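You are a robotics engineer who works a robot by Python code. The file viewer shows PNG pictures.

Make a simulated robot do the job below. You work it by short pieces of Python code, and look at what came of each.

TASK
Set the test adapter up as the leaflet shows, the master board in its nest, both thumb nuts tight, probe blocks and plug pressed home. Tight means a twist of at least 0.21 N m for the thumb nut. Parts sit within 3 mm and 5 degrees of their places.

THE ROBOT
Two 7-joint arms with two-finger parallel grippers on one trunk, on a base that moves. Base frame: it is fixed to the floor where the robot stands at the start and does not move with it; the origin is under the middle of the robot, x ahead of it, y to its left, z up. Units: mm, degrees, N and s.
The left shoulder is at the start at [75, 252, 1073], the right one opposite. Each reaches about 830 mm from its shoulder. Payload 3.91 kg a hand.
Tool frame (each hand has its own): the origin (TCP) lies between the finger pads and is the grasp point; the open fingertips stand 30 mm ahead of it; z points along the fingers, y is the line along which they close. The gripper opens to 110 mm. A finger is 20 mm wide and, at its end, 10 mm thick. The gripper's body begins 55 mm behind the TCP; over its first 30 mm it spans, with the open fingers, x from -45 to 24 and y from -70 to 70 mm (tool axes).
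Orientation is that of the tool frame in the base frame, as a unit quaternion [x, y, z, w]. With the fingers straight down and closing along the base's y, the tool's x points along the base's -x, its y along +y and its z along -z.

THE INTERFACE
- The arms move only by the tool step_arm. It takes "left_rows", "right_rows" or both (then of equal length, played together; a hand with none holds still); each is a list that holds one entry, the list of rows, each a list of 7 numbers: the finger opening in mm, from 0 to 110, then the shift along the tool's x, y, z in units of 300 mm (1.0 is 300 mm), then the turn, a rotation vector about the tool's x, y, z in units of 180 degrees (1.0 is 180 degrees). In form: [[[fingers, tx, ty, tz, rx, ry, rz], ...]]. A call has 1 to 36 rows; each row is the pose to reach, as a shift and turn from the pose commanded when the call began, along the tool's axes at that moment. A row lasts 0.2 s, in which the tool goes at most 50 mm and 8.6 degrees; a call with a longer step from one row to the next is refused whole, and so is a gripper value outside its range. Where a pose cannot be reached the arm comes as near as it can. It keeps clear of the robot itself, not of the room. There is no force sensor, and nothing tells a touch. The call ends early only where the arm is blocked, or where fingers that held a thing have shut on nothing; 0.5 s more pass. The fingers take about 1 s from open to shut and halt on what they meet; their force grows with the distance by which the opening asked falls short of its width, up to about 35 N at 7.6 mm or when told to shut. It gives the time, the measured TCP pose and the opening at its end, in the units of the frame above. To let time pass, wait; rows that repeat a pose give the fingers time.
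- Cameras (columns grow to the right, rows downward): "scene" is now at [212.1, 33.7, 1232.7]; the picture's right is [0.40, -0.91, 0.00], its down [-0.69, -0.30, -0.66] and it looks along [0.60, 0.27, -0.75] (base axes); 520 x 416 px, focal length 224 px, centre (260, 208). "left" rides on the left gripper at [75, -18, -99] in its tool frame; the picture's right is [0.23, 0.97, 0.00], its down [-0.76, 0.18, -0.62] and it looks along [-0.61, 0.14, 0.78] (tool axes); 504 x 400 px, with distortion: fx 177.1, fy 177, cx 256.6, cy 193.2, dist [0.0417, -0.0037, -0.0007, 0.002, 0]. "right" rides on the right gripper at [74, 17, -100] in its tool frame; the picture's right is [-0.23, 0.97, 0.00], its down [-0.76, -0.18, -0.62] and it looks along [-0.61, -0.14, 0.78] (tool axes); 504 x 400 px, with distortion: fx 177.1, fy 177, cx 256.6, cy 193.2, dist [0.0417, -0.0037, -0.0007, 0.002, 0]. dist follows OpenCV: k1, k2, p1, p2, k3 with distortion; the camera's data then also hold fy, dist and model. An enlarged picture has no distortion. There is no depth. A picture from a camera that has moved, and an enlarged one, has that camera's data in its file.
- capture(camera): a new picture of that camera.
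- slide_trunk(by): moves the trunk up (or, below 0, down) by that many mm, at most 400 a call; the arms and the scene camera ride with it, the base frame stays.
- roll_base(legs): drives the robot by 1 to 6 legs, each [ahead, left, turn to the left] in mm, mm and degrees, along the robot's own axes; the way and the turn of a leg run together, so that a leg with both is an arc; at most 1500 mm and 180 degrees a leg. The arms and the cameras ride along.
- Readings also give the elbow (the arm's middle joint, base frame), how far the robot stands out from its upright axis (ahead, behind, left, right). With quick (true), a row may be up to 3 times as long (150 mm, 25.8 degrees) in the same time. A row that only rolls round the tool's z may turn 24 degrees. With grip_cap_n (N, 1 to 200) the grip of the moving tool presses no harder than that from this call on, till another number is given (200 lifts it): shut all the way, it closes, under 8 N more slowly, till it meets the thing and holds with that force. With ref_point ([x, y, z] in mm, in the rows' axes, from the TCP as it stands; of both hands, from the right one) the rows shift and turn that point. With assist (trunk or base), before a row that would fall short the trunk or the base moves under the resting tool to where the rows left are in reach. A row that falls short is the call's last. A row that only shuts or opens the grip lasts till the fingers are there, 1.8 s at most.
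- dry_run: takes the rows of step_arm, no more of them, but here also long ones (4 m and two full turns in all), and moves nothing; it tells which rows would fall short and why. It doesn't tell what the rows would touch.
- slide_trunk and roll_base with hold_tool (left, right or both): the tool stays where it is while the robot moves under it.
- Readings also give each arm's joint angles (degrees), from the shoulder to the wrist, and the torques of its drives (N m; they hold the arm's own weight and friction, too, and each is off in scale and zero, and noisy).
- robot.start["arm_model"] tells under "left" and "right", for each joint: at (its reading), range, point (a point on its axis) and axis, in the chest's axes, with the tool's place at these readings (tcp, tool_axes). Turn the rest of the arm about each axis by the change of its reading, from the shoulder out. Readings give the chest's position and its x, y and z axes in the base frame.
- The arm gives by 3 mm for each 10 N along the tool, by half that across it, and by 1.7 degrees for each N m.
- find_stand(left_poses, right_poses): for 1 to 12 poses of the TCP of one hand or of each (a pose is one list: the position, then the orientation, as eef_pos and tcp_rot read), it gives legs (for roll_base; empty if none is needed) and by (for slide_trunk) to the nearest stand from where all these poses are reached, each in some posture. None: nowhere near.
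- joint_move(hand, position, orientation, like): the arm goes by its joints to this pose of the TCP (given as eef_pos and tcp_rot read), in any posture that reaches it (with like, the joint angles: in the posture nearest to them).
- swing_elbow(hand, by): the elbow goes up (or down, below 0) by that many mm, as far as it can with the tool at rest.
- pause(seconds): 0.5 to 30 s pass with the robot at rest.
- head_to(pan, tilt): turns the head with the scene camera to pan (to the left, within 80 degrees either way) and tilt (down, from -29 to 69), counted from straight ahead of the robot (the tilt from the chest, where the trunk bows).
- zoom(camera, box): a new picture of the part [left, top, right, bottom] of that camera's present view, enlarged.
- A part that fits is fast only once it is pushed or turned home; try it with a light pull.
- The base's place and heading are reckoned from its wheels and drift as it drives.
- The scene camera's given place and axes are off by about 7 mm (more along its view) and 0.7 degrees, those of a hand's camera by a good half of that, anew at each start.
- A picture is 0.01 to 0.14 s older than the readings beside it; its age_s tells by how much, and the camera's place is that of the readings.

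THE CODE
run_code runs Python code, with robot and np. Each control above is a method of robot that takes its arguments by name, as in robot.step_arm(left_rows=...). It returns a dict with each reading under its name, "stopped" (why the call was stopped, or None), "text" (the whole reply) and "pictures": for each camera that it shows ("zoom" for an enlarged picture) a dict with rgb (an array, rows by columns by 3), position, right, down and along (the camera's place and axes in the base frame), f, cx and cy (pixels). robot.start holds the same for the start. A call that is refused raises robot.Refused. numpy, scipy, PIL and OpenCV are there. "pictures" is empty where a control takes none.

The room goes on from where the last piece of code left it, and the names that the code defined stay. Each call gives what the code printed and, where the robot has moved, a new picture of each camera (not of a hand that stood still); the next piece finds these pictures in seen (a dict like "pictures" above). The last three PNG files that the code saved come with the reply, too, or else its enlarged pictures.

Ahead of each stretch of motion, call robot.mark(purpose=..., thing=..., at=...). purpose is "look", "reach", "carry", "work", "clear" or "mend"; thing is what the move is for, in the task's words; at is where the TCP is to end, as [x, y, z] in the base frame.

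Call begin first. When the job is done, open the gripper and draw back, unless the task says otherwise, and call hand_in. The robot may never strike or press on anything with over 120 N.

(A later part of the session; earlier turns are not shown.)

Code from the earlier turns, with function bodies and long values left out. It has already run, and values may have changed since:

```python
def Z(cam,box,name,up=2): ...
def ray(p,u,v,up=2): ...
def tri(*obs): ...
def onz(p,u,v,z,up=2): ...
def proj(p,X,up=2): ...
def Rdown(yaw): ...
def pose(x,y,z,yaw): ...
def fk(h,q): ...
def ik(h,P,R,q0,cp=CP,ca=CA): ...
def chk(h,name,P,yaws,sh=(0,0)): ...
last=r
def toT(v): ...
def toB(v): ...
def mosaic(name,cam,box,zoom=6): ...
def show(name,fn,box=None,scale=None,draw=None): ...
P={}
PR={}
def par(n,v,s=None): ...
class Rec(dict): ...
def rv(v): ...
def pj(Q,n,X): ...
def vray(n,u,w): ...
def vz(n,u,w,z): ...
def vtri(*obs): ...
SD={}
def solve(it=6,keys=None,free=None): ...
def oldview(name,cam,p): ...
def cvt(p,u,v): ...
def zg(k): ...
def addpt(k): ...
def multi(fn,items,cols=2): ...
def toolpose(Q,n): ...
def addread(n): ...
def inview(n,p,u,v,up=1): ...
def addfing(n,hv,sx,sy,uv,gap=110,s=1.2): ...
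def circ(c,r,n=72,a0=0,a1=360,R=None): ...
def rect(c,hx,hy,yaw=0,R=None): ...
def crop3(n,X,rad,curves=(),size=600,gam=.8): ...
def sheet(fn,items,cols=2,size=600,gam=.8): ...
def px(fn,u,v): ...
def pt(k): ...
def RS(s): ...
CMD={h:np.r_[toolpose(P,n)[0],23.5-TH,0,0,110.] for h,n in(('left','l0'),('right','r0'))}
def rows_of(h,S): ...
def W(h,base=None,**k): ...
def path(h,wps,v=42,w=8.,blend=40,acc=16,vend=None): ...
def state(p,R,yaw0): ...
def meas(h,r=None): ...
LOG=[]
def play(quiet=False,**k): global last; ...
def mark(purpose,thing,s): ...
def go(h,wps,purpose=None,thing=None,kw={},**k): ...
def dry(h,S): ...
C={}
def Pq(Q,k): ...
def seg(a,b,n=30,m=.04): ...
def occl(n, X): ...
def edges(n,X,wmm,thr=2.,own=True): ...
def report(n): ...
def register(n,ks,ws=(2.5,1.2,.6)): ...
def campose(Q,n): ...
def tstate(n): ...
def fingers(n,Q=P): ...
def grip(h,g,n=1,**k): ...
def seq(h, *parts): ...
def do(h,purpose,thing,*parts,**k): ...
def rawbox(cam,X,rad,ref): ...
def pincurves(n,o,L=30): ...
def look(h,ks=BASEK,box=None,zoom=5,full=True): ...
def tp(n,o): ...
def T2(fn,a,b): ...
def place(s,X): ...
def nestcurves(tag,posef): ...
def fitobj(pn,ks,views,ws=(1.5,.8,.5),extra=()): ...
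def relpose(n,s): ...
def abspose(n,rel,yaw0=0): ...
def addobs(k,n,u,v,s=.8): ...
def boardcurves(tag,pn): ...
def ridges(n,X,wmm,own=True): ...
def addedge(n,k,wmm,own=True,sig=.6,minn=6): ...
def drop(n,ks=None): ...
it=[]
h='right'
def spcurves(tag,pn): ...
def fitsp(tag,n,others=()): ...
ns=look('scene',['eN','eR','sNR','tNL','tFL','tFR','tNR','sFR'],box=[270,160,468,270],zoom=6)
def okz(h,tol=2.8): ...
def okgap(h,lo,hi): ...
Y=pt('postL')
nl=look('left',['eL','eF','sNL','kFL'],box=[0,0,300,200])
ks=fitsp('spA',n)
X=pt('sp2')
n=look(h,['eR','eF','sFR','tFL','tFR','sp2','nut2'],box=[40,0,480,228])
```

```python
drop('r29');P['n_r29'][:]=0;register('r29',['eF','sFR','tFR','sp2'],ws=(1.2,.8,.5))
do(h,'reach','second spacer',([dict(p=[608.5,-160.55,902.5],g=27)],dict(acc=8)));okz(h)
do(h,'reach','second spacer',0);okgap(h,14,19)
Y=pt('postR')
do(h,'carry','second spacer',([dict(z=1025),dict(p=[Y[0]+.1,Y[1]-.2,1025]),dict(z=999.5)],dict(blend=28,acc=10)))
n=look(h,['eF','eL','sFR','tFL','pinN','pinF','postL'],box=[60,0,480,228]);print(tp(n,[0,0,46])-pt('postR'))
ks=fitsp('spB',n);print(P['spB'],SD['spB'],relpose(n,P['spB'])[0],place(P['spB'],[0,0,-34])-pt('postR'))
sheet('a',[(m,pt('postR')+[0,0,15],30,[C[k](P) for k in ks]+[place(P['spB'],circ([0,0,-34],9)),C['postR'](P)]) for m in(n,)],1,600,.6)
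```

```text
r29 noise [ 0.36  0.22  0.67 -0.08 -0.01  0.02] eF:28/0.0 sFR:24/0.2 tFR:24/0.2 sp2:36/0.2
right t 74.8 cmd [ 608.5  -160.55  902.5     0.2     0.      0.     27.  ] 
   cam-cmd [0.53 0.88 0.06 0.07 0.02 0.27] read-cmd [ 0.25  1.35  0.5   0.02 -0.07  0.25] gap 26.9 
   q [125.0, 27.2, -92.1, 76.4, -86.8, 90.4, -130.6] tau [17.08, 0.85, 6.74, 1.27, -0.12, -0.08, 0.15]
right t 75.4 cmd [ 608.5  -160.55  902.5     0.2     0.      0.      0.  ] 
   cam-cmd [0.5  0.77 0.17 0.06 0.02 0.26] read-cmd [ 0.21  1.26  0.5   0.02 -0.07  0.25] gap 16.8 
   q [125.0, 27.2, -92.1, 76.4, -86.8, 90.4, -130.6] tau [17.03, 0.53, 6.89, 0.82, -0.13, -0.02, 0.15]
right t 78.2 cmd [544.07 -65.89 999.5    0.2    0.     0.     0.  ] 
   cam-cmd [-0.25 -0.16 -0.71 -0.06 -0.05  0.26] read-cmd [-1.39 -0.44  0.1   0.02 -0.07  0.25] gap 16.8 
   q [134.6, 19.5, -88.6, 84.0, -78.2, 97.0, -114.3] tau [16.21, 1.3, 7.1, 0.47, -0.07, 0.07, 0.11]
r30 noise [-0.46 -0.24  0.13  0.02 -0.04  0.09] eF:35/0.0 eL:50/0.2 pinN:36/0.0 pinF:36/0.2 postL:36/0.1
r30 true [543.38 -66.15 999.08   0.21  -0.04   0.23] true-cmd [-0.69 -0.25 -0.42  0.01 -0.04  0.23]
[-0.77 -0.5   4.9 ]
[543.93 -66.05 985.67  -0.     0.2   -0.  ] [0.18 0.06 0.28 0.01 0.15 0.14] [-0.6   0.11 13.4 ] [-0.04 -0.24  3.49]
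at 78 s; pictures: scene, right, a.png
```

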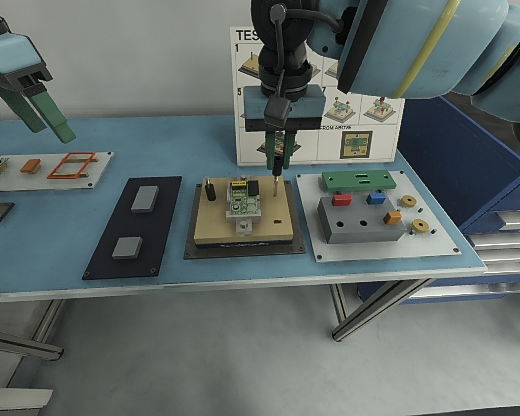

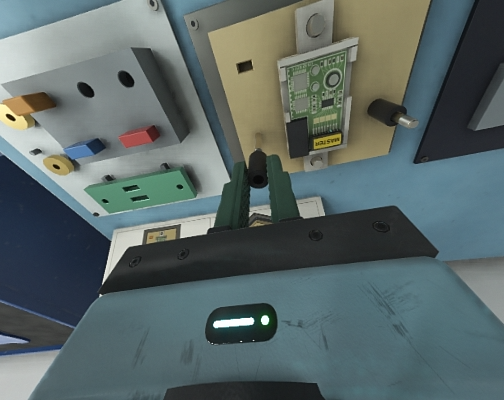

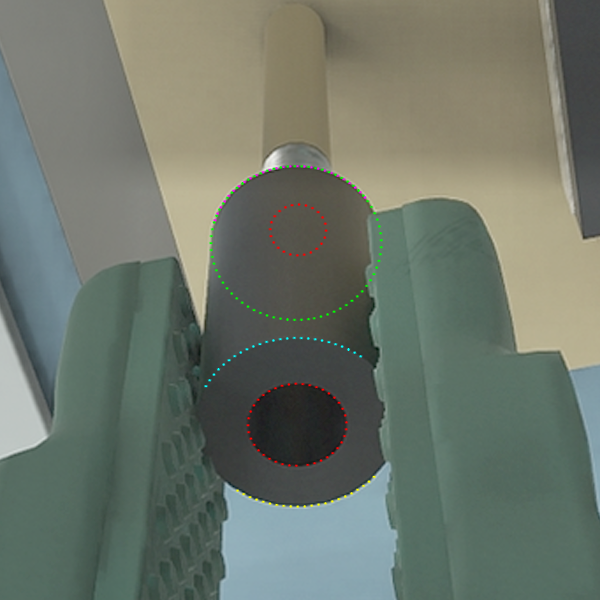

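```python
do(h,'carry','second spacer',([dict(d=[.05,.2,-12])],dict(acc=3,v=4)));okz(h)
do(h,'carry','second spacer',([dict(d=[0,0,-50.1])],dict(acc=5,v=12)));okz(h)
do(h,'clear','second spacer',30)
par('g_br',[27,80,1,4.4,1,14,8.8,-7,8.8,4.6,13,15],[.5,.5,.5,.4,.3,.7,.7,.7,.7,.5,.5,.5])
def brcurves(tag,pn):
    d={}
    for s in(1,-1):
        t='+-'[s<0]
        d['x'+t]=lambda g,s=s:np.vstack([seg([g[2]+s*g[0],-g[1],0],[g[2]+s*g[0],g[1],0],60)])
        d['y'+t]=lambda g,s=s:seg([g[2]-g[0],s*g[1],0],[g[2]+g[0],s*g[1],0],24)
        d['h'+t]=lambda g,s=s:circ([0,s*66,-g[4]],g[3],36,0,350)
    for k,f in d.items(): C[tag+k]=lambda Q,f=f:place(Q[pn],f(Q['g_br']))
    return [tag+k for k in d]
def slots(s,z=0,m=0):
    g=P['g_br'];return [place(s,rect([g[5],g[6],z],g[9]-m,g[10]-m)),place(s,rect([g[7],g[8],z],g[9]-m,g[11]-m))]
par('br0',[600.7,-269.8,877.8,179.95,0,0],[2,2,2,1,.03,.03]);BR0=brcurves('br0','br0')
fitobj('br0',BR0,['r29','r26','r30','s25'],ws=(.8,.5),extra=['g_br']);print(P['br0'],P['g_br'])
X=place(P['br0'],[P['g_br'][2],0,0])
do(h,'reach','bridge',([dict(z=1020),dict(p=[X[0],X[1],1010],yaw=-90,g=72),dict(z=922)],dict(blend=25,acc=10)))
n=look(h,['tFL','tFR','nut1','nut2']+BR0,box=[40,0,480,228]);print(P['br0'],P['g_br'])
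sheet('a',[(n,X+[0,20,0],90,[C[k](P) for k in BR0]+fingers(n)),(n,X+[0,-9,0],25,slots(P['br0'])+slots(P['br0'],-1,1))],2,750,.7)
```

```text
right t 79.5 cmd [544.12 -65.69 987.5    0.2    0.     0.     0.  ] 
   cam-cmd [-0.43 -0.14 -0.91  0.06 -0.23  0.21] read-cmd [-0.1   0.2  -0.3   0.02 -0.2   0.16] gap 16.8 
   q [133.5, 19.4, -89.1, 84.5, -79.1, 96.1, -114.0] tau [16.03, 0.01, 6.97, -0.16, -0.13, -0.06, 0.15]
right t 81.2 cmd [544.12 -65.69 937.4    0.2    0.     0.     0.  ] 
   cam-cmd [-1.66 -0.    1.54 -0.06 -0.06 -0.1 ] read-cmd [-0.06 -0.47  1.9   0.02  0.    0.  ] gap 16.1 
   q [129.2, 20.4, -91.1, 87.2, -83.1, 91.9, -112.9] tau [14.0, 0.31, 6.09, 0.4, 0.07, -0.23, 0.09]
right t 81.8 cmd [544.12 -65.69 937.4    0.2    0.     0.    30.  ] 
   cam-cmd [-1.87  0.28 -0.29  0.   -0.09 -0.16] read-cmd [ 0.07  0.35 -0.6   0.02  0.    0.  ] gap 29.9 
   q [129.1, 20.4, -91.2, 87.3, -83.2, 91.8, -112.8] tau [15.75, 0.49, 7.71, 0.37, 0.01, 0.07, 0.06]
[ 600.44 -269.85  878.11  179.89   -0.01   -0.  ] [27.   80.    0.96  4.52  0.81 14.    8.8  -7.    8.8   4.6  13.   15.  ]
right t 86.0 cmd [ 599.48 -269.85  922.    -90.      0.      0.     72.  ] 
   cam-cmd [ 2.84  0.79 -1.24 -0.15  0.04  0.03] read-cmd [ 0.91 -0.7  -0.8  -0.1   0.03  0.16] gap 71.9 
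   q [131.0, 41.1, -98.3, 81.4, -82.7, 89.0, -49.7] tau [15.2, -0.97, 7.59, 0.24, -0.17, -0.1, 0.08]
r31 noise [-2.49 -1.3   0.07 -0.13  0.23  0.06] br0x+:58/0.3 br0h+:27/0.2 br0x-:58/0.1 br0y-:24/0.0 br0h-:36/0.1
r31 true [ 599.93 -270.54  921.07  -90.1    -0.03    0.21] true-cmd [ 0.45 -0.69 -0.93 -0.1  -0.03  0.21]
[ 600.86 -269.83  877.98  179.93   -0.02   -0.  ] [27.02 80.01  0.98  4.53  0.82 14.    8.8  -7.    8.8   4.6  13.   15.  ]
at 86 s; pictures: scene, right, a.png
```

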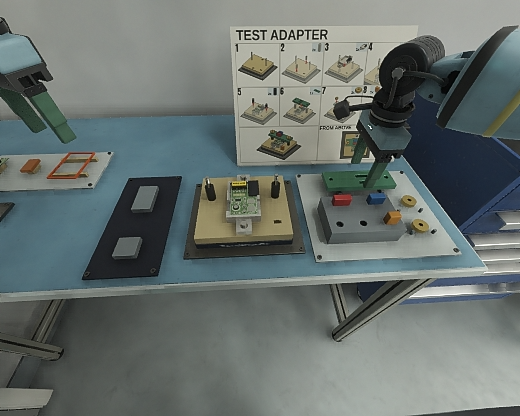

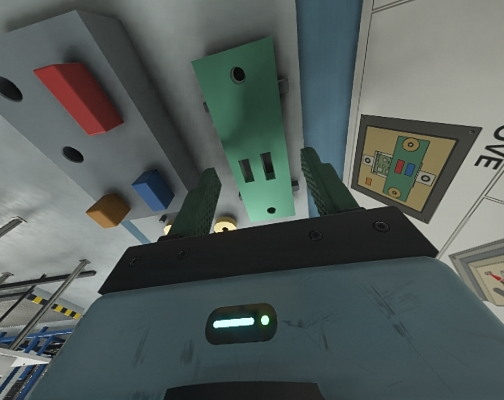

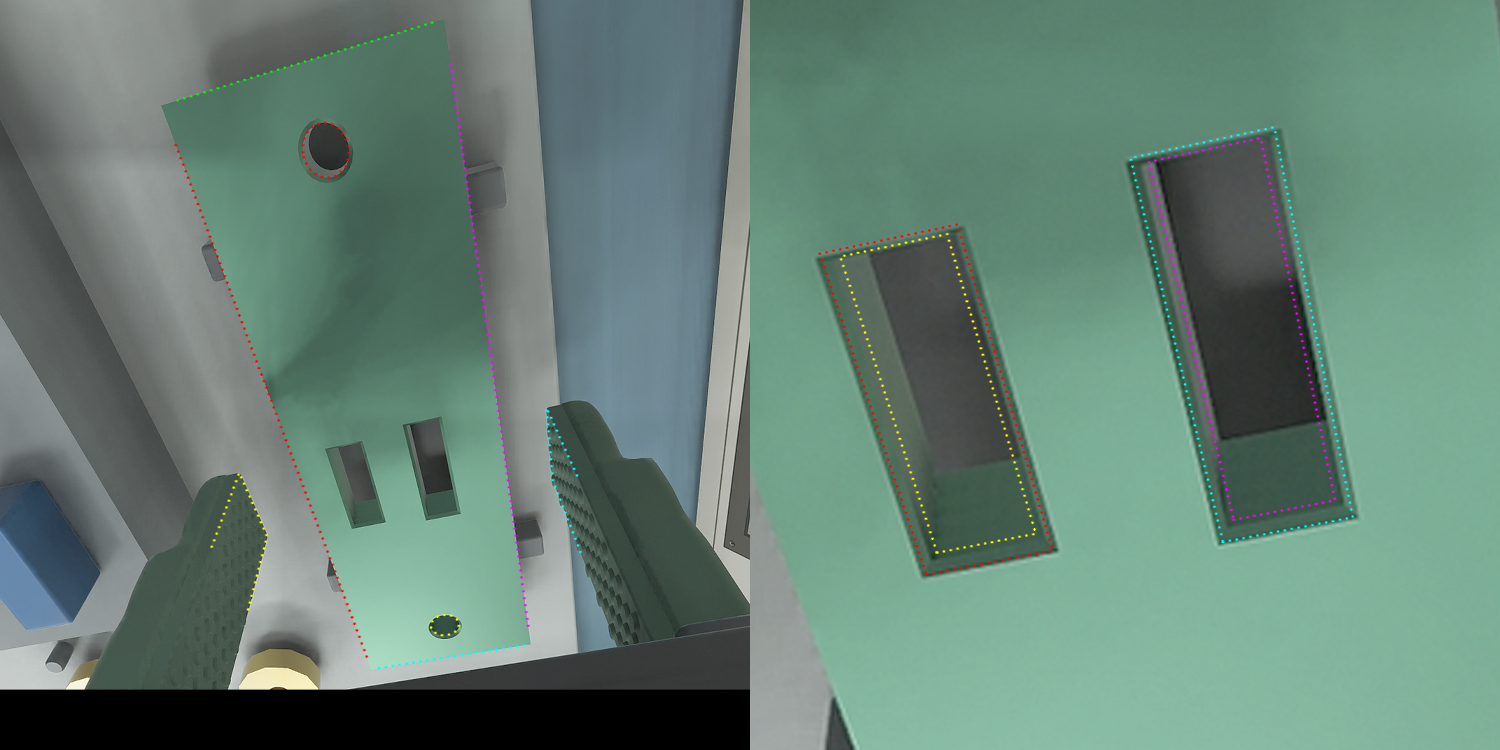

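```python
Z('right',[345,105,485,225],'c')
P['g_br'][5:]=[14,9,-7,9,4.95,13.1,15.1];PR['g_br'][0][5:]=P['g_br'][5:]
do(h,'reach','bridge',([dict(p=[599.5,-269.5,895.5],yaw=-90,g=66)],dict(acc=8)));okz(h)
do(h,'reach','bridge',40);okgap(h,50,55)
Y=(pt('postL')+pt('postR'))/2;print(Y,np.degrees(np.arctan2(*(pt('postL')-pt('postR'))[[1,0]]))-90)
do(h,'carry','bridge',([dict(z=975),dict(p=[560,-200,1025],yaw=-130),dict(p=[Y[0]+1,Y[1],1020],yaw=-270),dict(z=983)],dict(blend=25,acc=10)))
n=look(h,['eF','eN','sFR','sNR','pinN','pinF'],box=[0,0,504,228])
ns=look('scene',['eN','eL','sNL','sNR','tNL','kNR','pinN'],box=[140,150,335,280],zoom=6)
par('br1',np.r_[tp(n,[0,0,17])-[1,0,0],0,0,0],[2,2,2,1,1,1]);BR1=brcurves('br1','br1')
fitobj('br1',BR1,[n,ns]);print(P['br1'],SD['br1'])
for s,k in((1,'postL'),(-1,'postR')): print(place(P['br1'],[0,s*66,-12])-pt(k))
sheet('a',[(n,place(P['br1'],[0,-25,0]),95,[C[k](P) for k in BR1]),(n,pt('postR'),15,[C[k](P) for k in BR1]+[C['postR'](P)]),(ns,P['br1'][:3],95,[C[k](P) for k in BR1])],2,650,.7)
```

```text
right t 87.1 cmd [ 599.5 -269.5  895.5  -90.     0.     0.    66. ] 
   cam-cmd [ 1.84  1.49  0.37 -0.09 -0.01  0.08] read-cmd [-1.36  0.56 -0.6  -0.1   0.1   0.06] gap 66.1 
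   q [128.5, 41.2, -98.8, 82.1, -84.2, 86.5, -49.2] tau [15.45, 0.24, 6.99, 0.78, -0.19, -0.17, 0.18]
right t 87.6 cmd [ 599.5 -269.5  895.5  -90.     0.     0.    40. ] 
   cam-cmd [ 1.79  1.44  0.35 -0.1  -0.01  0.03] read-cmd [-1.45  0.6  -0.6  -0.1   0.1   0.06] gap 53.8 
   q [128.5, 41.3, -98.8, 82.2, -84.2, 86.5, -49.2] tau [15.54, -0.48, 6.98, 0.18, -0.01, 0.1, 0.07]
[544.24   0.37 948.18] -0.08531027396351476
right t 93.7 cmd [ 545.24    0.37  983.   -270.      0.      0.     40.  ] 
   cam-cmd [ 0.59 -2.9  -0.52  0.24 -0.01  0.15] read-cmd [ 2.03 -0.39 -1.    0.31  0.03  0.16] gap 53.8 
   q [146.2, 6.9, -109.1, 76.0, -62.1, 81.9, 153.1] tau [16.64, 2.15, 6.66, -2.2, -0.19, -0.03, 0.11]
r32 noise [-0.23  2.18 -0.03  0.03  0.06 -0.18] eF:37/0.4 eN:59/0.4 sFR:18/1.5 pinN:34/0.5 pinF:12/1.2
r32 true [ 545.75   -0.2   982.28 -269.85    0.04    0.22] true-cmd [ 0.52 -0.57 -0.72  0.15  0.04  0.22]
s33 noise [-0.04 -0.11 -0.07  0.01 -0.01  0.  ] eN:60/0.0 eL:55/0.0 sNL:24/0.0 sNR:24/0.0 tNL:24/0.1 kNR:24/0.1 pinN:36/0.0
[544.55   0.53 964.74   0.23   0.18   0.02] [0.04 0.02 0.06 0.04 0.06 0.13]
[-0.11  0.17  4.76]
[0.61 0.26 4.35]
at 94 s; pictures: scene, right, c.png, a.png
```

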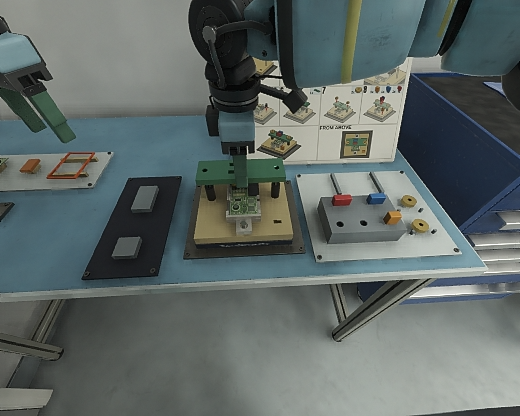

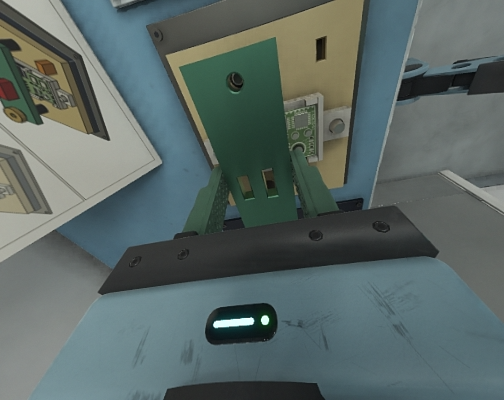

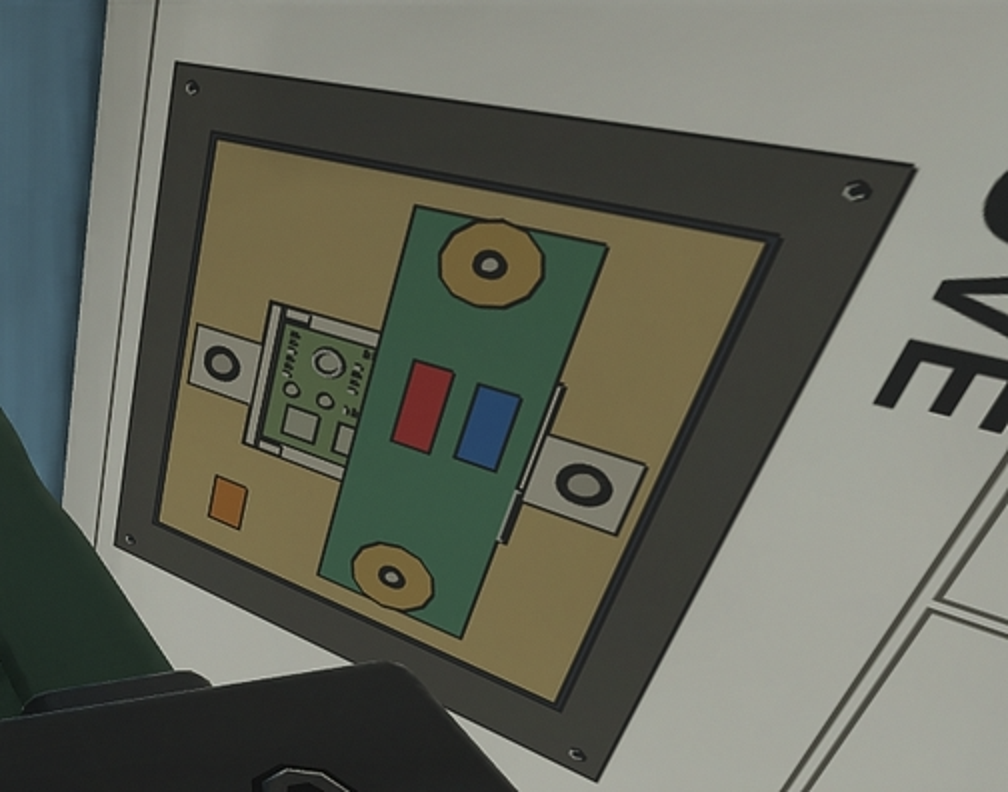

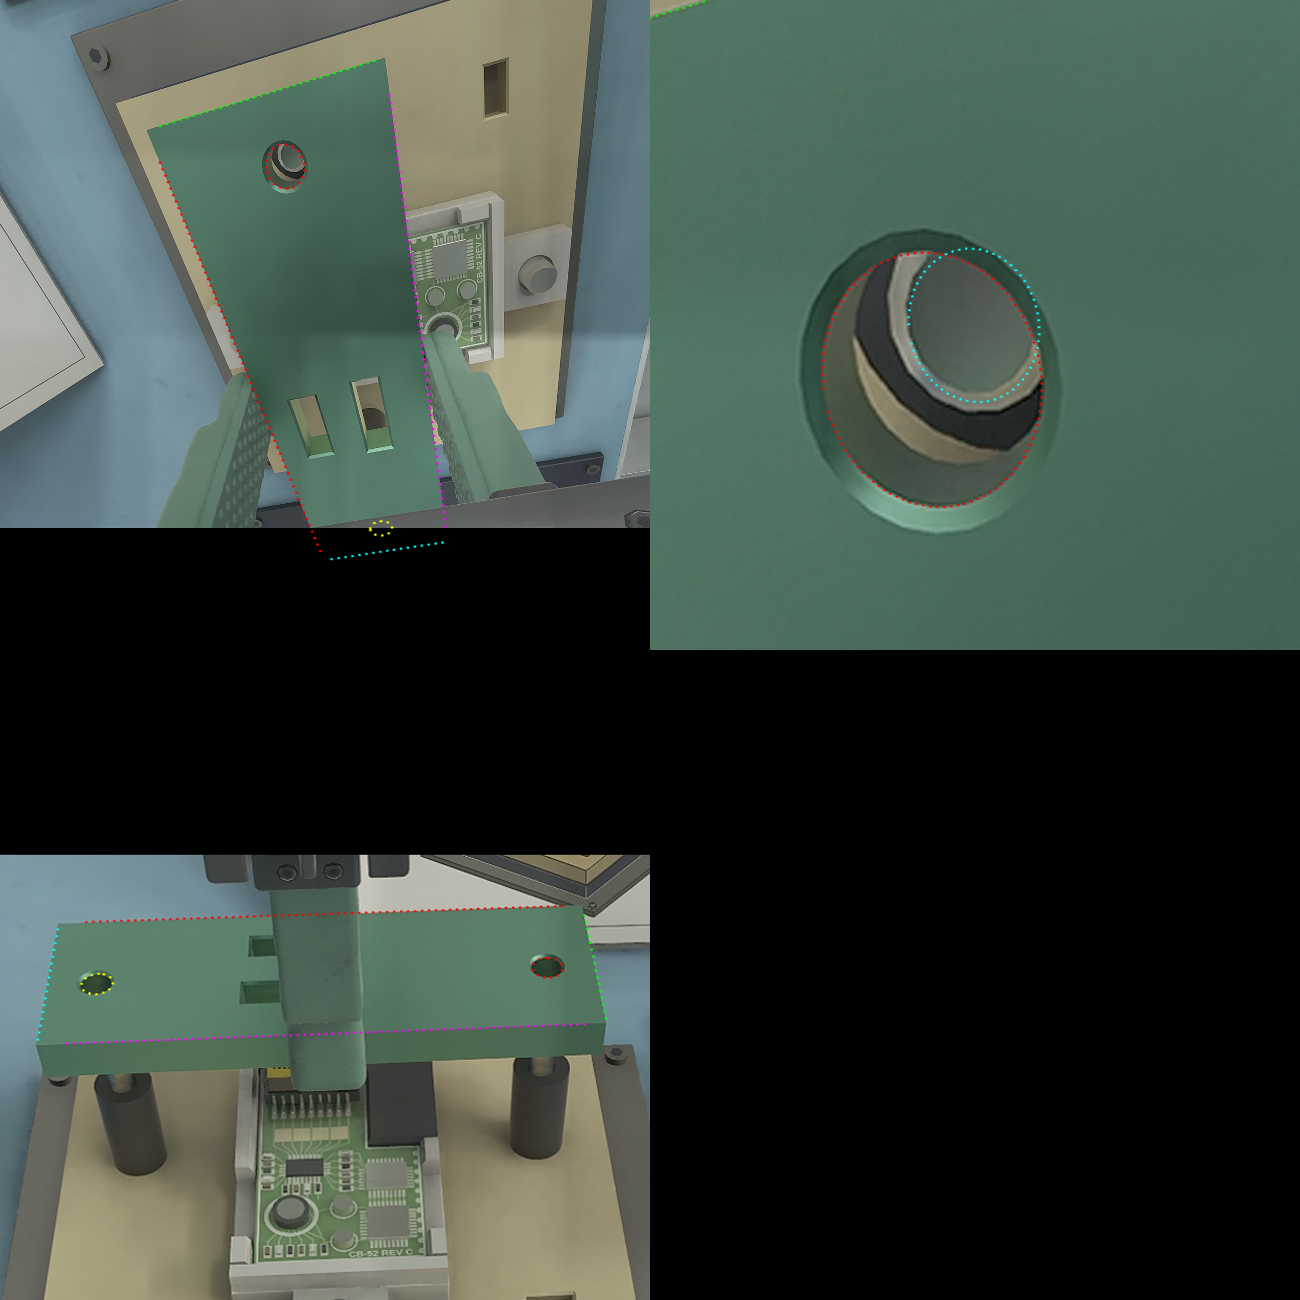

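```python
drop('r32',['pinF']);addedge('r32','sFR',.8);solve(2)
do(h,'carry','bridge',([dict(d=[-.25,-.15,-2,-.25]),dict(d=[0,0,-10])],dict(acc=2.5,v=4,blend=1)));okz(h)
do(h,'carry','bridge',([dict(d=[0,0,-17.6])],dict(acc=3,v=6)));okz(h)
ns=look('scene',['eN','eL','sNL','sNR','tNL','kNR','pinN'],box=[140,150,335,280],zoom=6)
par('br',np.r_[(pt('postL')+pt('postR'))[:2]/2,P['z_tan']+46,-.08,0,0],[.4,.4,2,.3,.5,.5]);BR=brcurves('br','br')
fitobj('br',[k for k in BR if 'h' not in k],[ns]);print(P['br'],SD['br'],P['z_tan'])
sheet('a',[(ns,P['br'][:3],95,[C[k](P) for k in BR])],1,800,.7)
it=[]
for k in('nut1','nut2'):
    for m in('r8','s25'): it.append((m,pt(k),32,[circ(pt(k),15),C[k](P)]))
sheet('b',it,2,600)
```

```text
right t 95.0 cmd [ 544.99    0.22  971.   -270.25    0.      0.     40.  ] 
   cam-cmd [ 0.43 -3.36  0.3   0.06  0.02  0.09] read-cmd [ 0.14  1.11 -0.5  -0.01  0.03  0.16] gap 53.8 
   q [145.4, 7.1, -109.7, 77.0, -62.8, 80.6, 154.0] tau [16.24, 2.39, 6.6, -2.45, 0.03, 0.06, 0.07]
right t 96.1 cmd [ 544.99    0.22  953.4  -270.25    0.      0.     40.  ] 
   cam-cmd [ 0.26 -1.63  9.61  0.07 -0.06 -0.3 ] read-cmd [-1.08 -0.98  9.9   0.15  0.09 -0.35] gap 53.8 
   q [144.9, 7.1, -110.1, 77.5, -63.6, 79.7, 154.4] tau [7.92, 0.38, 1.78, 1.35, 0.4, -0.26, 0.26]
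Traceback (most recent call last):
  File "code56", line 3, in <module>
    do(h,'carry','bridge',([dict(d=[0,0,-17.6])],dict(acc=3,v=6)));okz(h)
                                                                   ~~~^^^
  File "code51", line 3, in okz
    assert abs(e)<tol,('height off',e)
           ^^^^^^^^^^
AssertionError: ('height off', np.float64(9.753826346530445))
at 96 s; pictures: scene, right
```

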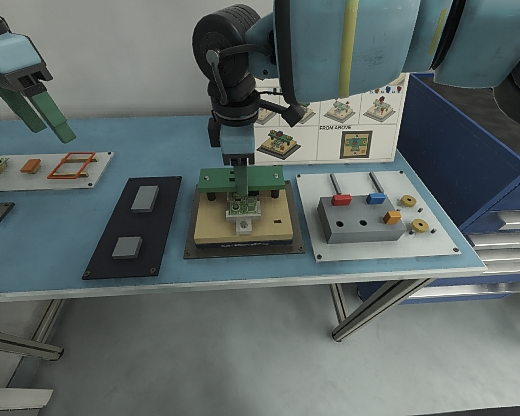

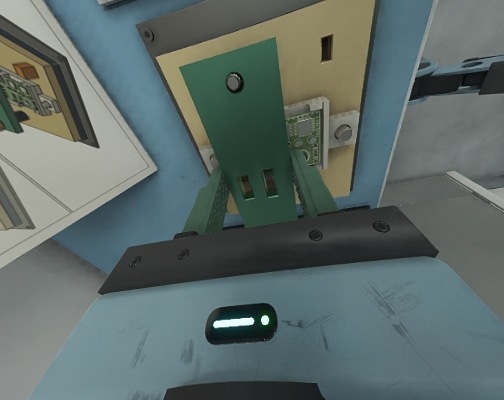

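```python
n=look(h,['eF','eN','sFR','sNR','pinN'],box=[0,0,504,228])
ns=look('scene',['eN','eL','sNL','sNR','tNL','kNR','pinN'],box=[140,150,335,280],zoom=6)
nl=look('left',['eL','sNL','kFL'],box=[0,0,300,200])
par('br2',abspose(n,relpose('r32',P['br1'])),[1,1,2,.5,1,1]);BR2=brcurves('br2','br2')
fitobj('br2',[k for k in BR2 if 'h' not in k],[n,ns,nl]);print(P['br2'],SD['br2'],P['z_tan'],relpose('r32',P['br1'])[0],relpose(n,P['br2'])[0])
for s,k in((1,'postL'),(-1,'postR')): print(place(P['br2'],[0,s*66,-12])-pt(k))
cv=[C[k](P) for k in BR2]
sheet('a',[(ns,pt('postL')-[0,0,20],35,cv),(ns,pt('postR')-[0,0,20],35,cv),(nl,pt('postL')-[0,0,15],40,cv),(n,pt('postR'),12,cv+[C['postR'](P)])],2,650,.6)
```

```text
r34 noise [-0.54  1.42  0.55  0.03  0.04  0.07] eF:36/0.0 eN:58/0.1 sFR:24/0.3 pinN:36/0.1
r34 true [ 544.49   -0.06  963.6  -270.12    0.03   -0.3 ] true-cmd [-0.5  -0.28 10.2   0.13  0.03 -0.3 ]
s35 noise [-0.01 -0.1  -0.05  0.01 -0.01  0.01] eN:60/0.0 eL:44/0.0 sNL:24/0.2 sNR:24/0.0 tNL:24/0.0 kNR:24/0.0 pinN:36/0.2
l36 noise [ 0.18  0.41  0.52  0.03 -0.04  0.04] eL:60/0.0 sNL:24/0.2 kFL:24/0.2
l36 true [ 569.01  301.23 1059.22  -28.08    0.05    0.08] true-cmd [-0.99  1.23 -0.78 -0.08 -0.2   0.08]
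[543.54   0.7  946.15  -0.11  -0.03  -0.33] [0.03 0.02 0.06 0.03 0.06 0.13] [889.86] [-0.72  1.06 17.44] [-0.74  1.04 17.45]
[ -0.68   0.33 -14.05]
[ -0.76   0.41 -13.98]
at 96 s; pictures: a.png
```

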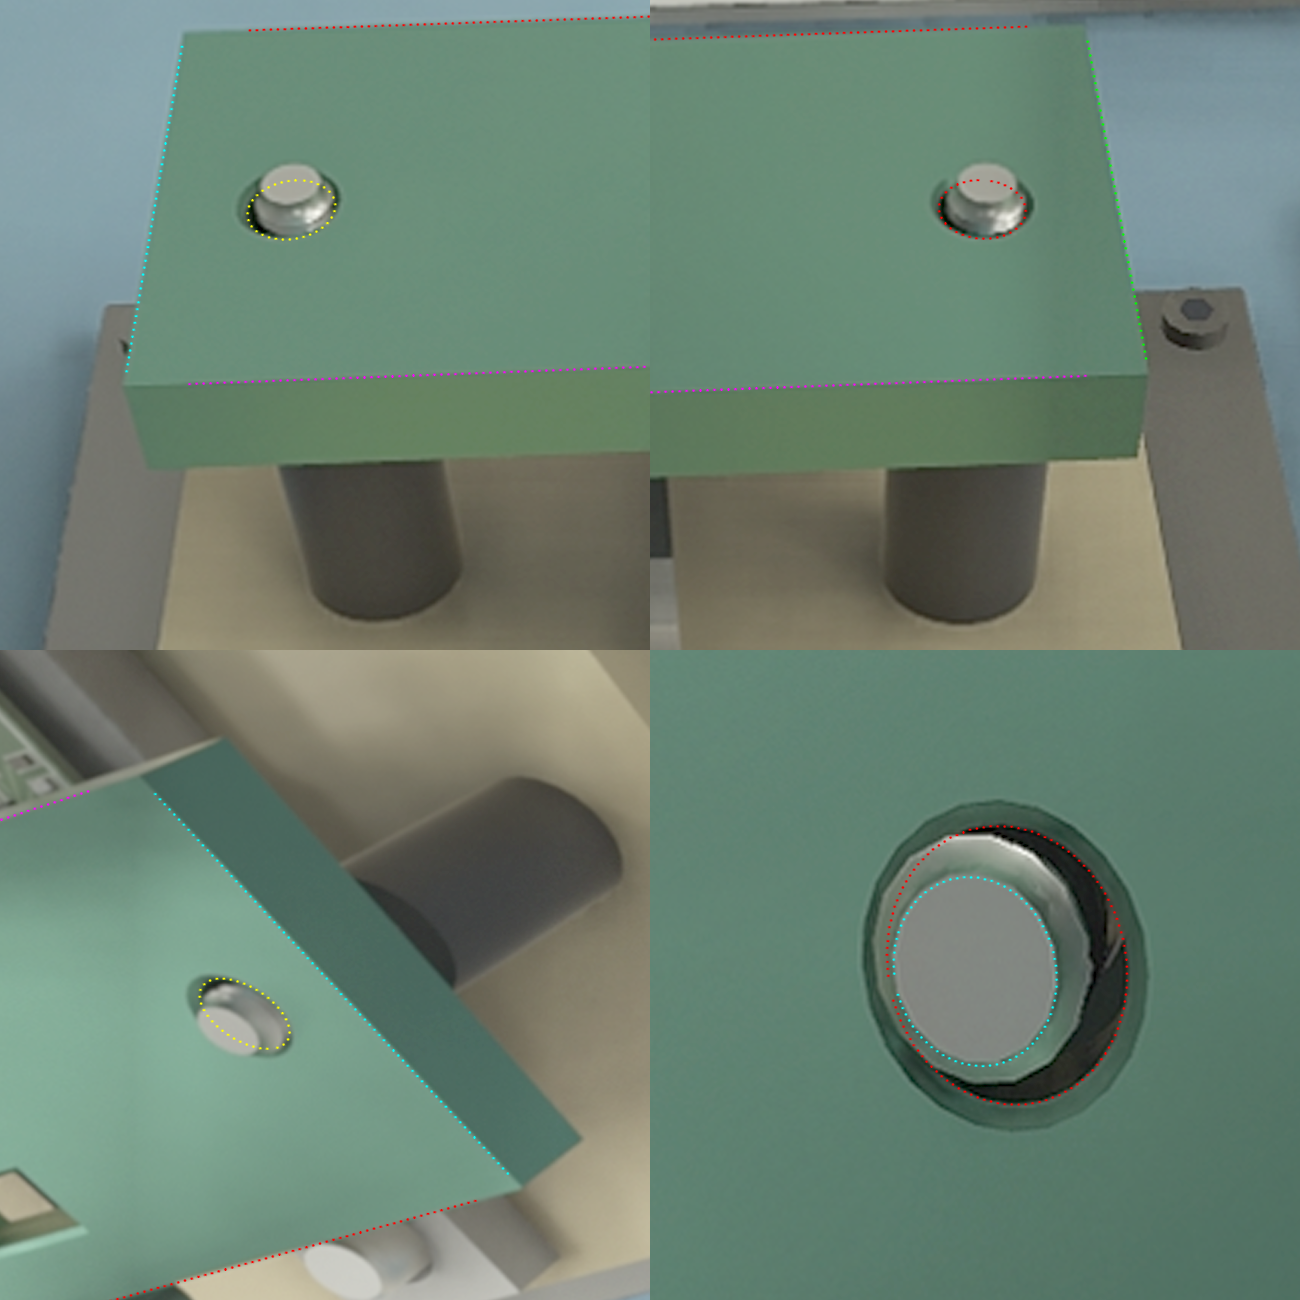

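```python
do(h,'mend','bridge',([dict(d=[.3,-.15,11]),dict(d=[.45,-.2,0,0,0,.1])],dict(acc=4,v=6,blend=.5)))
n=look(h,['eF','eN','sFR','sNR','pinN','postR'],box=[100,0,420,228])
s=abspose(n,relpose('r34',P['br2']))
for sg,k in((1,'postL'),(-1,'postR')): print(place(s,[0,sg*66,-12])-pt(k))
sheet('a',[(n,pt('postR'),12,[place(s,circ([0,-66,-.8],4.5)),C['postR'](P)])],1,400,.6)
```

```text
right t 97.0 cmd [ 545.74   -0.13  964.4  -270.25    0.      0.1    40.  ] 
   cam-cmd [-0.45 -1.99 -0.74  0.11 -0.07  0.08] read-cmd [-1.51 -0.66 -1.   -0.01 -0.03  0.15] gap 53.8 
   q [144.9, 7.1, -110.0, 77.3, -63.3, 80.0, 154.3] tau [16.43, 2.28, 6.83, -2.29, -0.03, 0.09, 0.18]
r37 noise [-0.51  2.1  -0.15  0.04  0.01  0.  ] eF:36/0.2 eN:57/0.1 sFR:24/0.2 pinN:36/0.2 postR:36/0.3
r37 true [ 544.76   -0.02  963.58 -270.14   -0.02    0.2 ] true-cmd [-0.97  0.11 -0.82  0.11 -0.02  0.1 ]
[ -0.67   0.45 -14.06]
[ -0.74   0.52 -13.98]
at 97 s; pictures: scene, a.png
```

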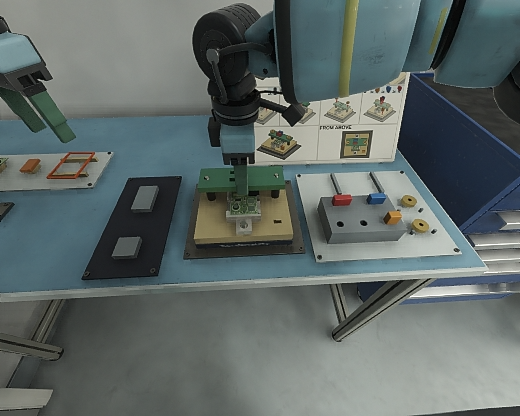

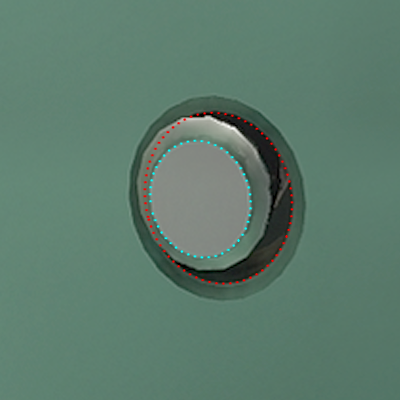

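```python
def brcheck():
    n=look(h,['eF','eN','sFR','sNR','pinN','postR'],box=[100,0,420,228])
    s=abspose(n,relpose('r34',P['br2']));e=[place(s,[0,sg*66,-12])-pt(k) for sg,k in((1,'postL'),(-1,'postR'))];print(e)
    sheet('a',[(n,pt('postR'),12,[place(s,circ([0,-66,-.8],4.5)),C['postR'](P)])],1,400,.6);return np.mean(e,0)
do(h,'mend','bridge',([dict(d=[.7,-.45,1.2])],dict(acc=2)))
e=brcheck()
```

```text
right t 97.5 cmd [ 546.44   -0.58  965.6  -270.25    0.      0.1    40.  ] 
   cam-cmd [ 0.5  -2.46 -0.39 -0.04 -0.02  0.08] read-cmd [-0.91 -0.22 -1.7   0.15 -0.03  0.15] gap 53.8 
   q [144.9, 7.2, -109.9, 77.1, -63.2, 80.2, 154.1] tau [17.06, 2.73, 6.99, -2.29, -0.09, 0.05, 0.11]
r38 noise [-0.97  1.8  -0.71  0.01  0.02  0.05] eF:36/0.2 eN:59/0.1 sFR:24/0.1 pinN:36/0.0 postR:36/0.2
r38 true [ 545.91   -1.2   964.49 -270.23   -0.01    0.21] true-cmd [-0.53 -0.63 -1.11  0.02 -0.01  0.11]
[array([  0.55,  -0.72, -13.1 ]), array([  0.27,  -0.64, -13.06])]
at 98 s; pictures: scene, a.png
```

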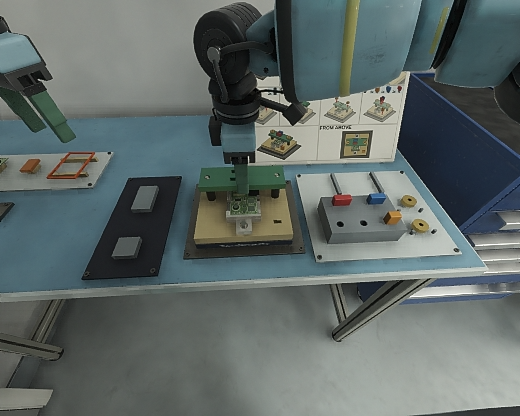

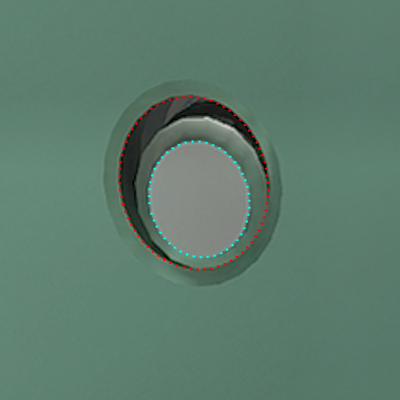

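```python
do(h,'carry','bridge',([dict(d=[-.3,.6,0]),dict(d=[0,0,-4.5])],dict(acc=1,v=1.5,blend=.3)))
e=brcheck()
```

```text
right t 98.7 cmd [ 546.14    0.02  961.1  -270.25    0.      0.1    40.  ] 
   cam-cmd [-0.32 -2.04  2.2   0.02 -0.01 -0.07] read-cmd [-0.23 -0.44  2.9  -0.01  0.03  0.06] gap 53.8 
   q [144.7, 7.0, -110.0, 76.9, -63.4, 80.1, 154.0] tau [12.67, 1.14, 4.67, -1.19, -0.2, -0.19, 0.17]
r39 noise [0.4  1.82 0.2  0.05 0.08 0.02] eF:36/0.2 eN:58/0.1 sFR:24/0.2 pinN:36/0.1 postR:36/0.3
r39 true [ 546.07   -0.16  963.59 -270.21    0.04    0.11] true-cmd [-0.07 -0.19  2.49  0.04  0.04  0.01]
[array([  0.75,   0.39, -13.95]), array([  0.51,   0.49, -14.03])]
at 99 s; pictures: scene, a.png
```

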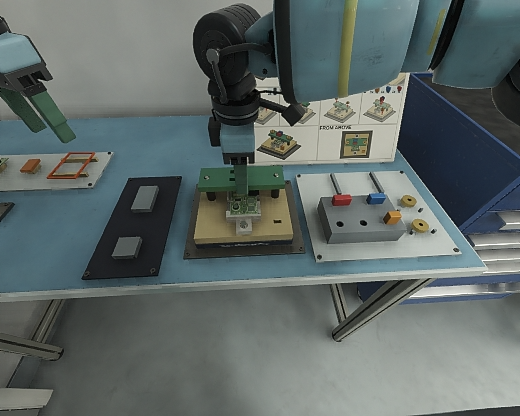

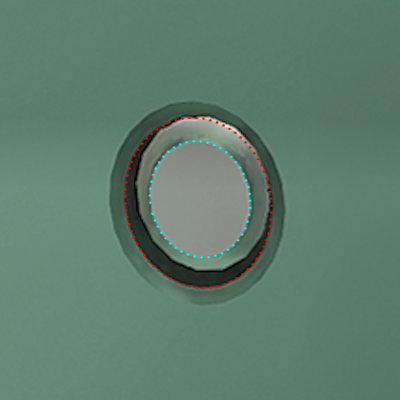

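```python
do(h,'mend','bridge',([dict(d=[-1.15,-.8,.7,.05])],dict(acc=.4,v=.45)))
e=brcheck()
```

```text
right t 100.0 cmd [ 544.99   -0.78  961.8  -270.2     0.      0.1    40.  ] 
   cam-cmd [ 1.05 -1.32  0.28 -0.04 -0.09  0.14] read-cmd [ 0.3   0.19 -0.7  -0.06 -0.13  0.09] gap 53.8 
   q [144.6, 7.1, -110.1, 77.3, -63.4, 79.9, 154.3] tau [16.79, 2.15, 6.83, -2.14, -0.1, 0.02, 0.15]
r40 noise [-0.72  1.56 -0.94  0.05 -0.01  0.02] eF:36/0.3 eN:57/0.1 sFR:24/0.3 pinN:35/0.1 postR:36/0.1
r40 true [ 545.33   -0.48  961.24 -270.21   -0.04    0.24] true-cmd [ 0.34  0.3  -0.56 -0.01 -0.04  0.14]
[array([ -0.08,   0.07, -16.39]), array([ -0.31,   0.16, -16.29])]
at 100 s; pictures: scene, a.png
```

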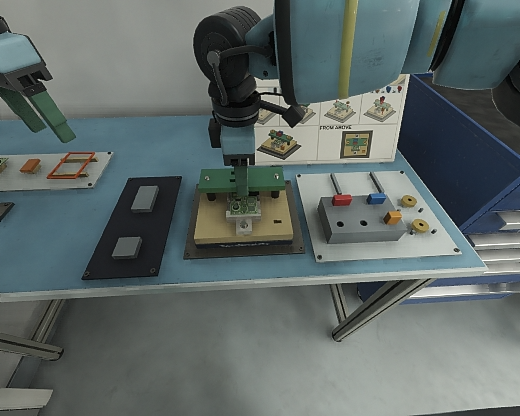

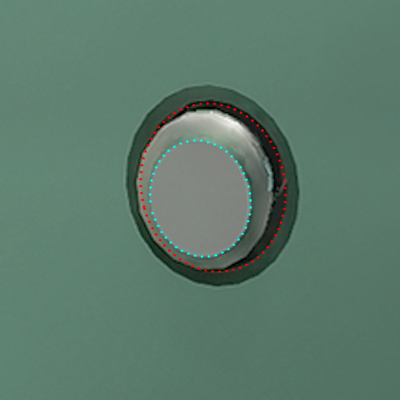

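```python
do(h,'carry','bridge',([dict(d=[.1,0,-8.8])],dict(acc=2,v=4)));okz(h)
ns=look('scene',['eN','eL','sNL','sNR','tNL','kNR','pinN','tNR'],box=[140,150,468,280],zoom=6)
par('br',np.r_[(pt('postL')+pt('postR'))[:2]/2,P['z_tan']+46,-.08,0,0],[.4,.4,2,.3,.5,.5]);BR=brcurves('br','br')
fitobj('br',[k for k in BR if 'h' not in k],[ns]);print(P['br'],SD['br'],P['z_tan'])
it=[]
for k in('nut1','nut2'):
    for m in('r8',ns): it.append((m,pt(k),32,[circ(pt(k),15),C[k](P)]))
sheet('b',it,2,600);print(pt('nut1'),pt('nut2'))
```

```text
right t 101.4 cmd [ 545.09   -0.78  953.   -270.2     0.      0.1    40.  ] 
   cam-cmd [ 0.7  -0.91  0.34  0.04 -0.2  -0.04] read-cmd [ 1.16  0.65  1.2   0.1  -0.13  0.09] gap 53.8 
   q [144.0, 7.0, -110.5, 77.7, -64.0, 79.2, 154.6] tau [15.54, 1.72, 6.29, -1.81, -0.01, 0.0, 0.13]
s41 noise [ 0.06  0.1  -0.07 -0.02 -0.   -0.  ] eN:59/0.0 eL:48/0.2 sNL:24/0.0 sNR:24/0.0 tNL:24/0.2 kNR:24/0.2 pinN:36/0.2 tNR:24/0.2
[543.98   0.3  936.1   -0.11   0.22  -0.  ] [0.21 0.09 0.19 0.16 0.17 0.16] [889.85]
[ 467.39 -353.86  869.86] [ 533.9  -363.67  869.86]
at 101 s; pictures: scene, right, b.png
```

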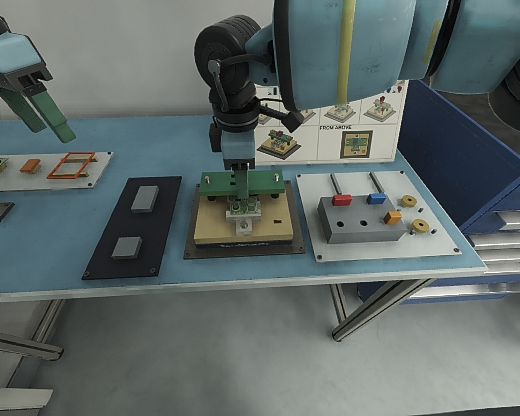

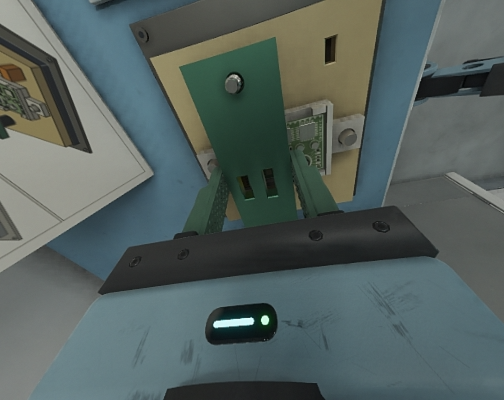

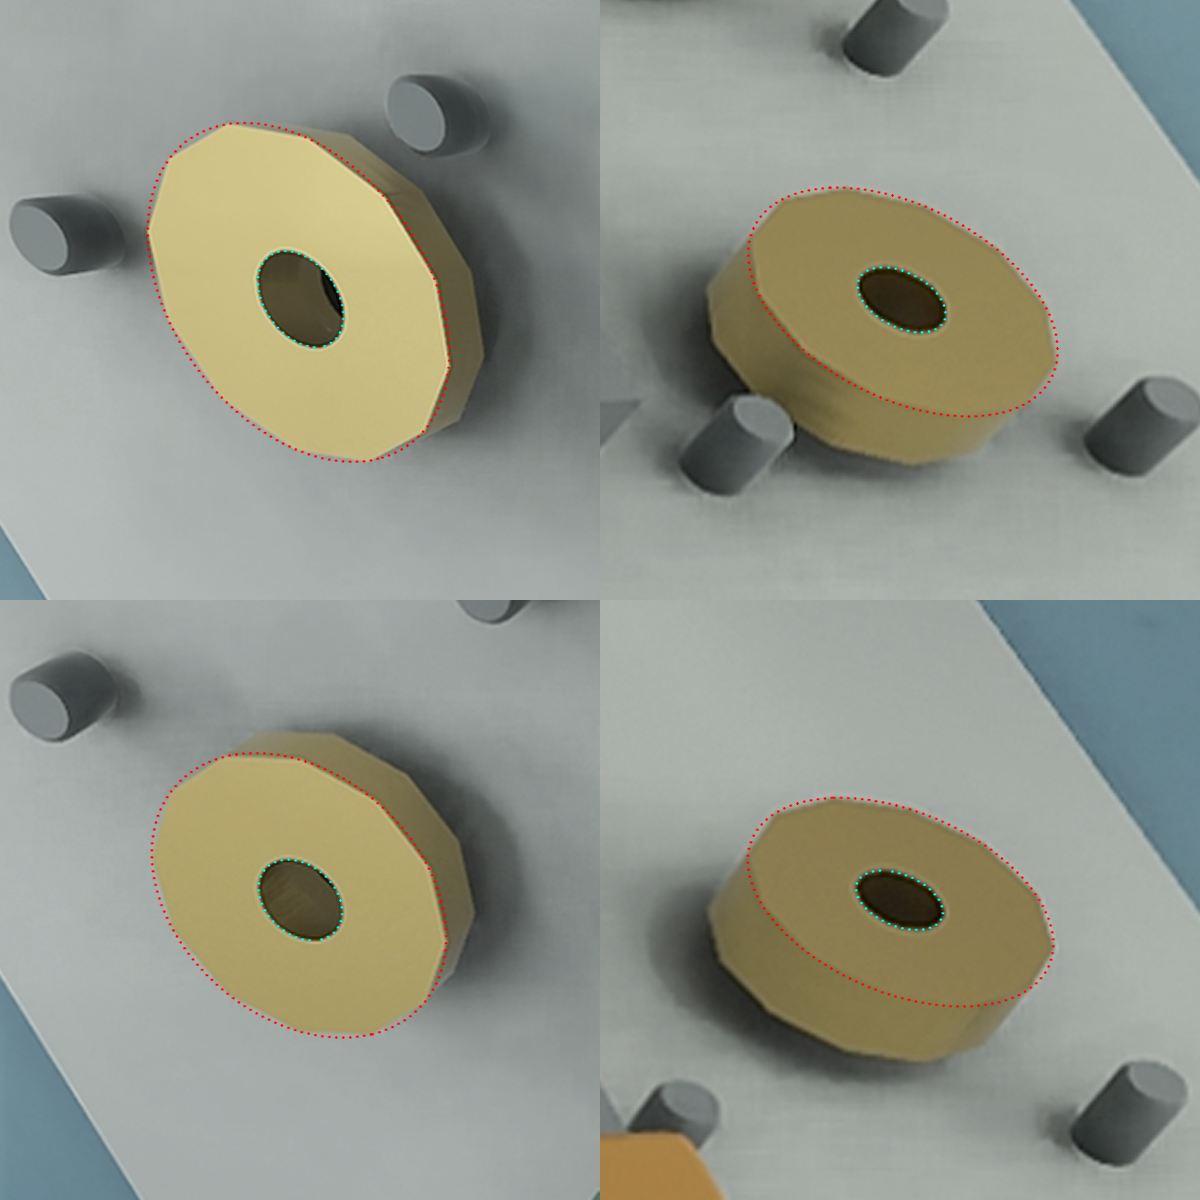

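```python
for a,b in[((416,116),(763,416)),((38,236),(1171,396)),((40,711),(1156,1081))]: print(T2('b',a,b))
print(vz(*px('b',689,1102),865.8))
for k,vs in(('nut1',[(230,124),(310,138),(386,196),(436,279),(450,366),(425,432),(368,461),(148,233),(170,158)]),('nut2',[(226,757),(303,760),(376,799),(428,866),(446,938),(427,1000),(376,1034),(171,790)])):
    print(k,[round(float(np.degrees(np.arctan2(*(vz(*px('b',*v),P['z_nut'][0])-pt(k))[[1,0]]))%30),1) for v in vs])
```

```text
(array([ 456.  , -334.7 ,  866.21]), [0.04, 0.04])
(array([ 455.91, -379.3 ,  866.4 ]), [0.16, 0.16])
(array([ 511.07, -381.85,  865.86]), [0.02, 0.02])
[ 511.03 -331.8   865.8 ]
nut1 [22.5, 22.4, 22.8, 23.6, 23.4, 23.3, 23.3, 23.9, 22.7]
nut2 [28.9, 28.6, 0.0, 0.6, 1.2, 1.0, 1.3, 28.0]
at 101 s; pictures: none, as the robot has not moved
```

```python
do(h,'clear','bridge',68)
X=pt('nut2')
do(h,'reach','first thumb nut',([dict(z=1015),dict(p=[538,-200,1025],yaw=-170,g=56),dict(p=[X[0],X[1],1000],yaw=-105,g=46,ty=0),dict(z=912)],dict(blend=20,acc=10)))
n=look(h,['tNR','tFR','nut1','nut2'],box=[0,0,504,228]);print(pt('nut2'))
sheet('a',[(n,X,45,[C['nut2'](P)]+fingers(n))],1,600,.7)
```

```text
right t 102.0 cmd [ 545.09   -0.78  953.   -270.2     0.      0.1    68.  ] 
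   cam-cmd [ 0.78 -0.9  -0.07  0.03 -0.28  0.03] read-cmd [-0.62 -0.22 -0.8   0.1  -0.28  0.12] gap 67.5 
   q [144.0, 7.0, -110.6, 77.6, -64.1, 79.1, 154.7] tau [15.07, 2.67, 6.3, -1.5, -0.09, -0.1, 0.1]
right t 107.9 cmd [ 533.9  -363.67  912.   -105.      0.      0.     46.  ] 
   cam-cmd [ 2.95 -0.2   0.34 -0.   -0.    0.04] read-cmd [-0.7  -0.2  -0.7   0.01 -0.05  0.1 ] gap 45.8 
   q [133.9, 59.8, -101.4, 96.6, -84.0, 88.5, -38.4] tau [11.74, -2.09, 7.32, 0.47, -0.21, -0.1, 0.06]
r42 noise [-2.54 -0.03 -0.23  0.01  0.12 -0.04] tFR:24/0.4 nut1:36/0.2 nut2:36/0.3
r42 true [ 534.26 -363.91  912.06 -105.03   -0.02    0.15] true-cmd [ 0.37 -0.25  0.06 -0.03 -0.02  0.15]
[ 534.16 -363.74  869.8 ]
at 108 s; pictures: scene, right, a.png
```

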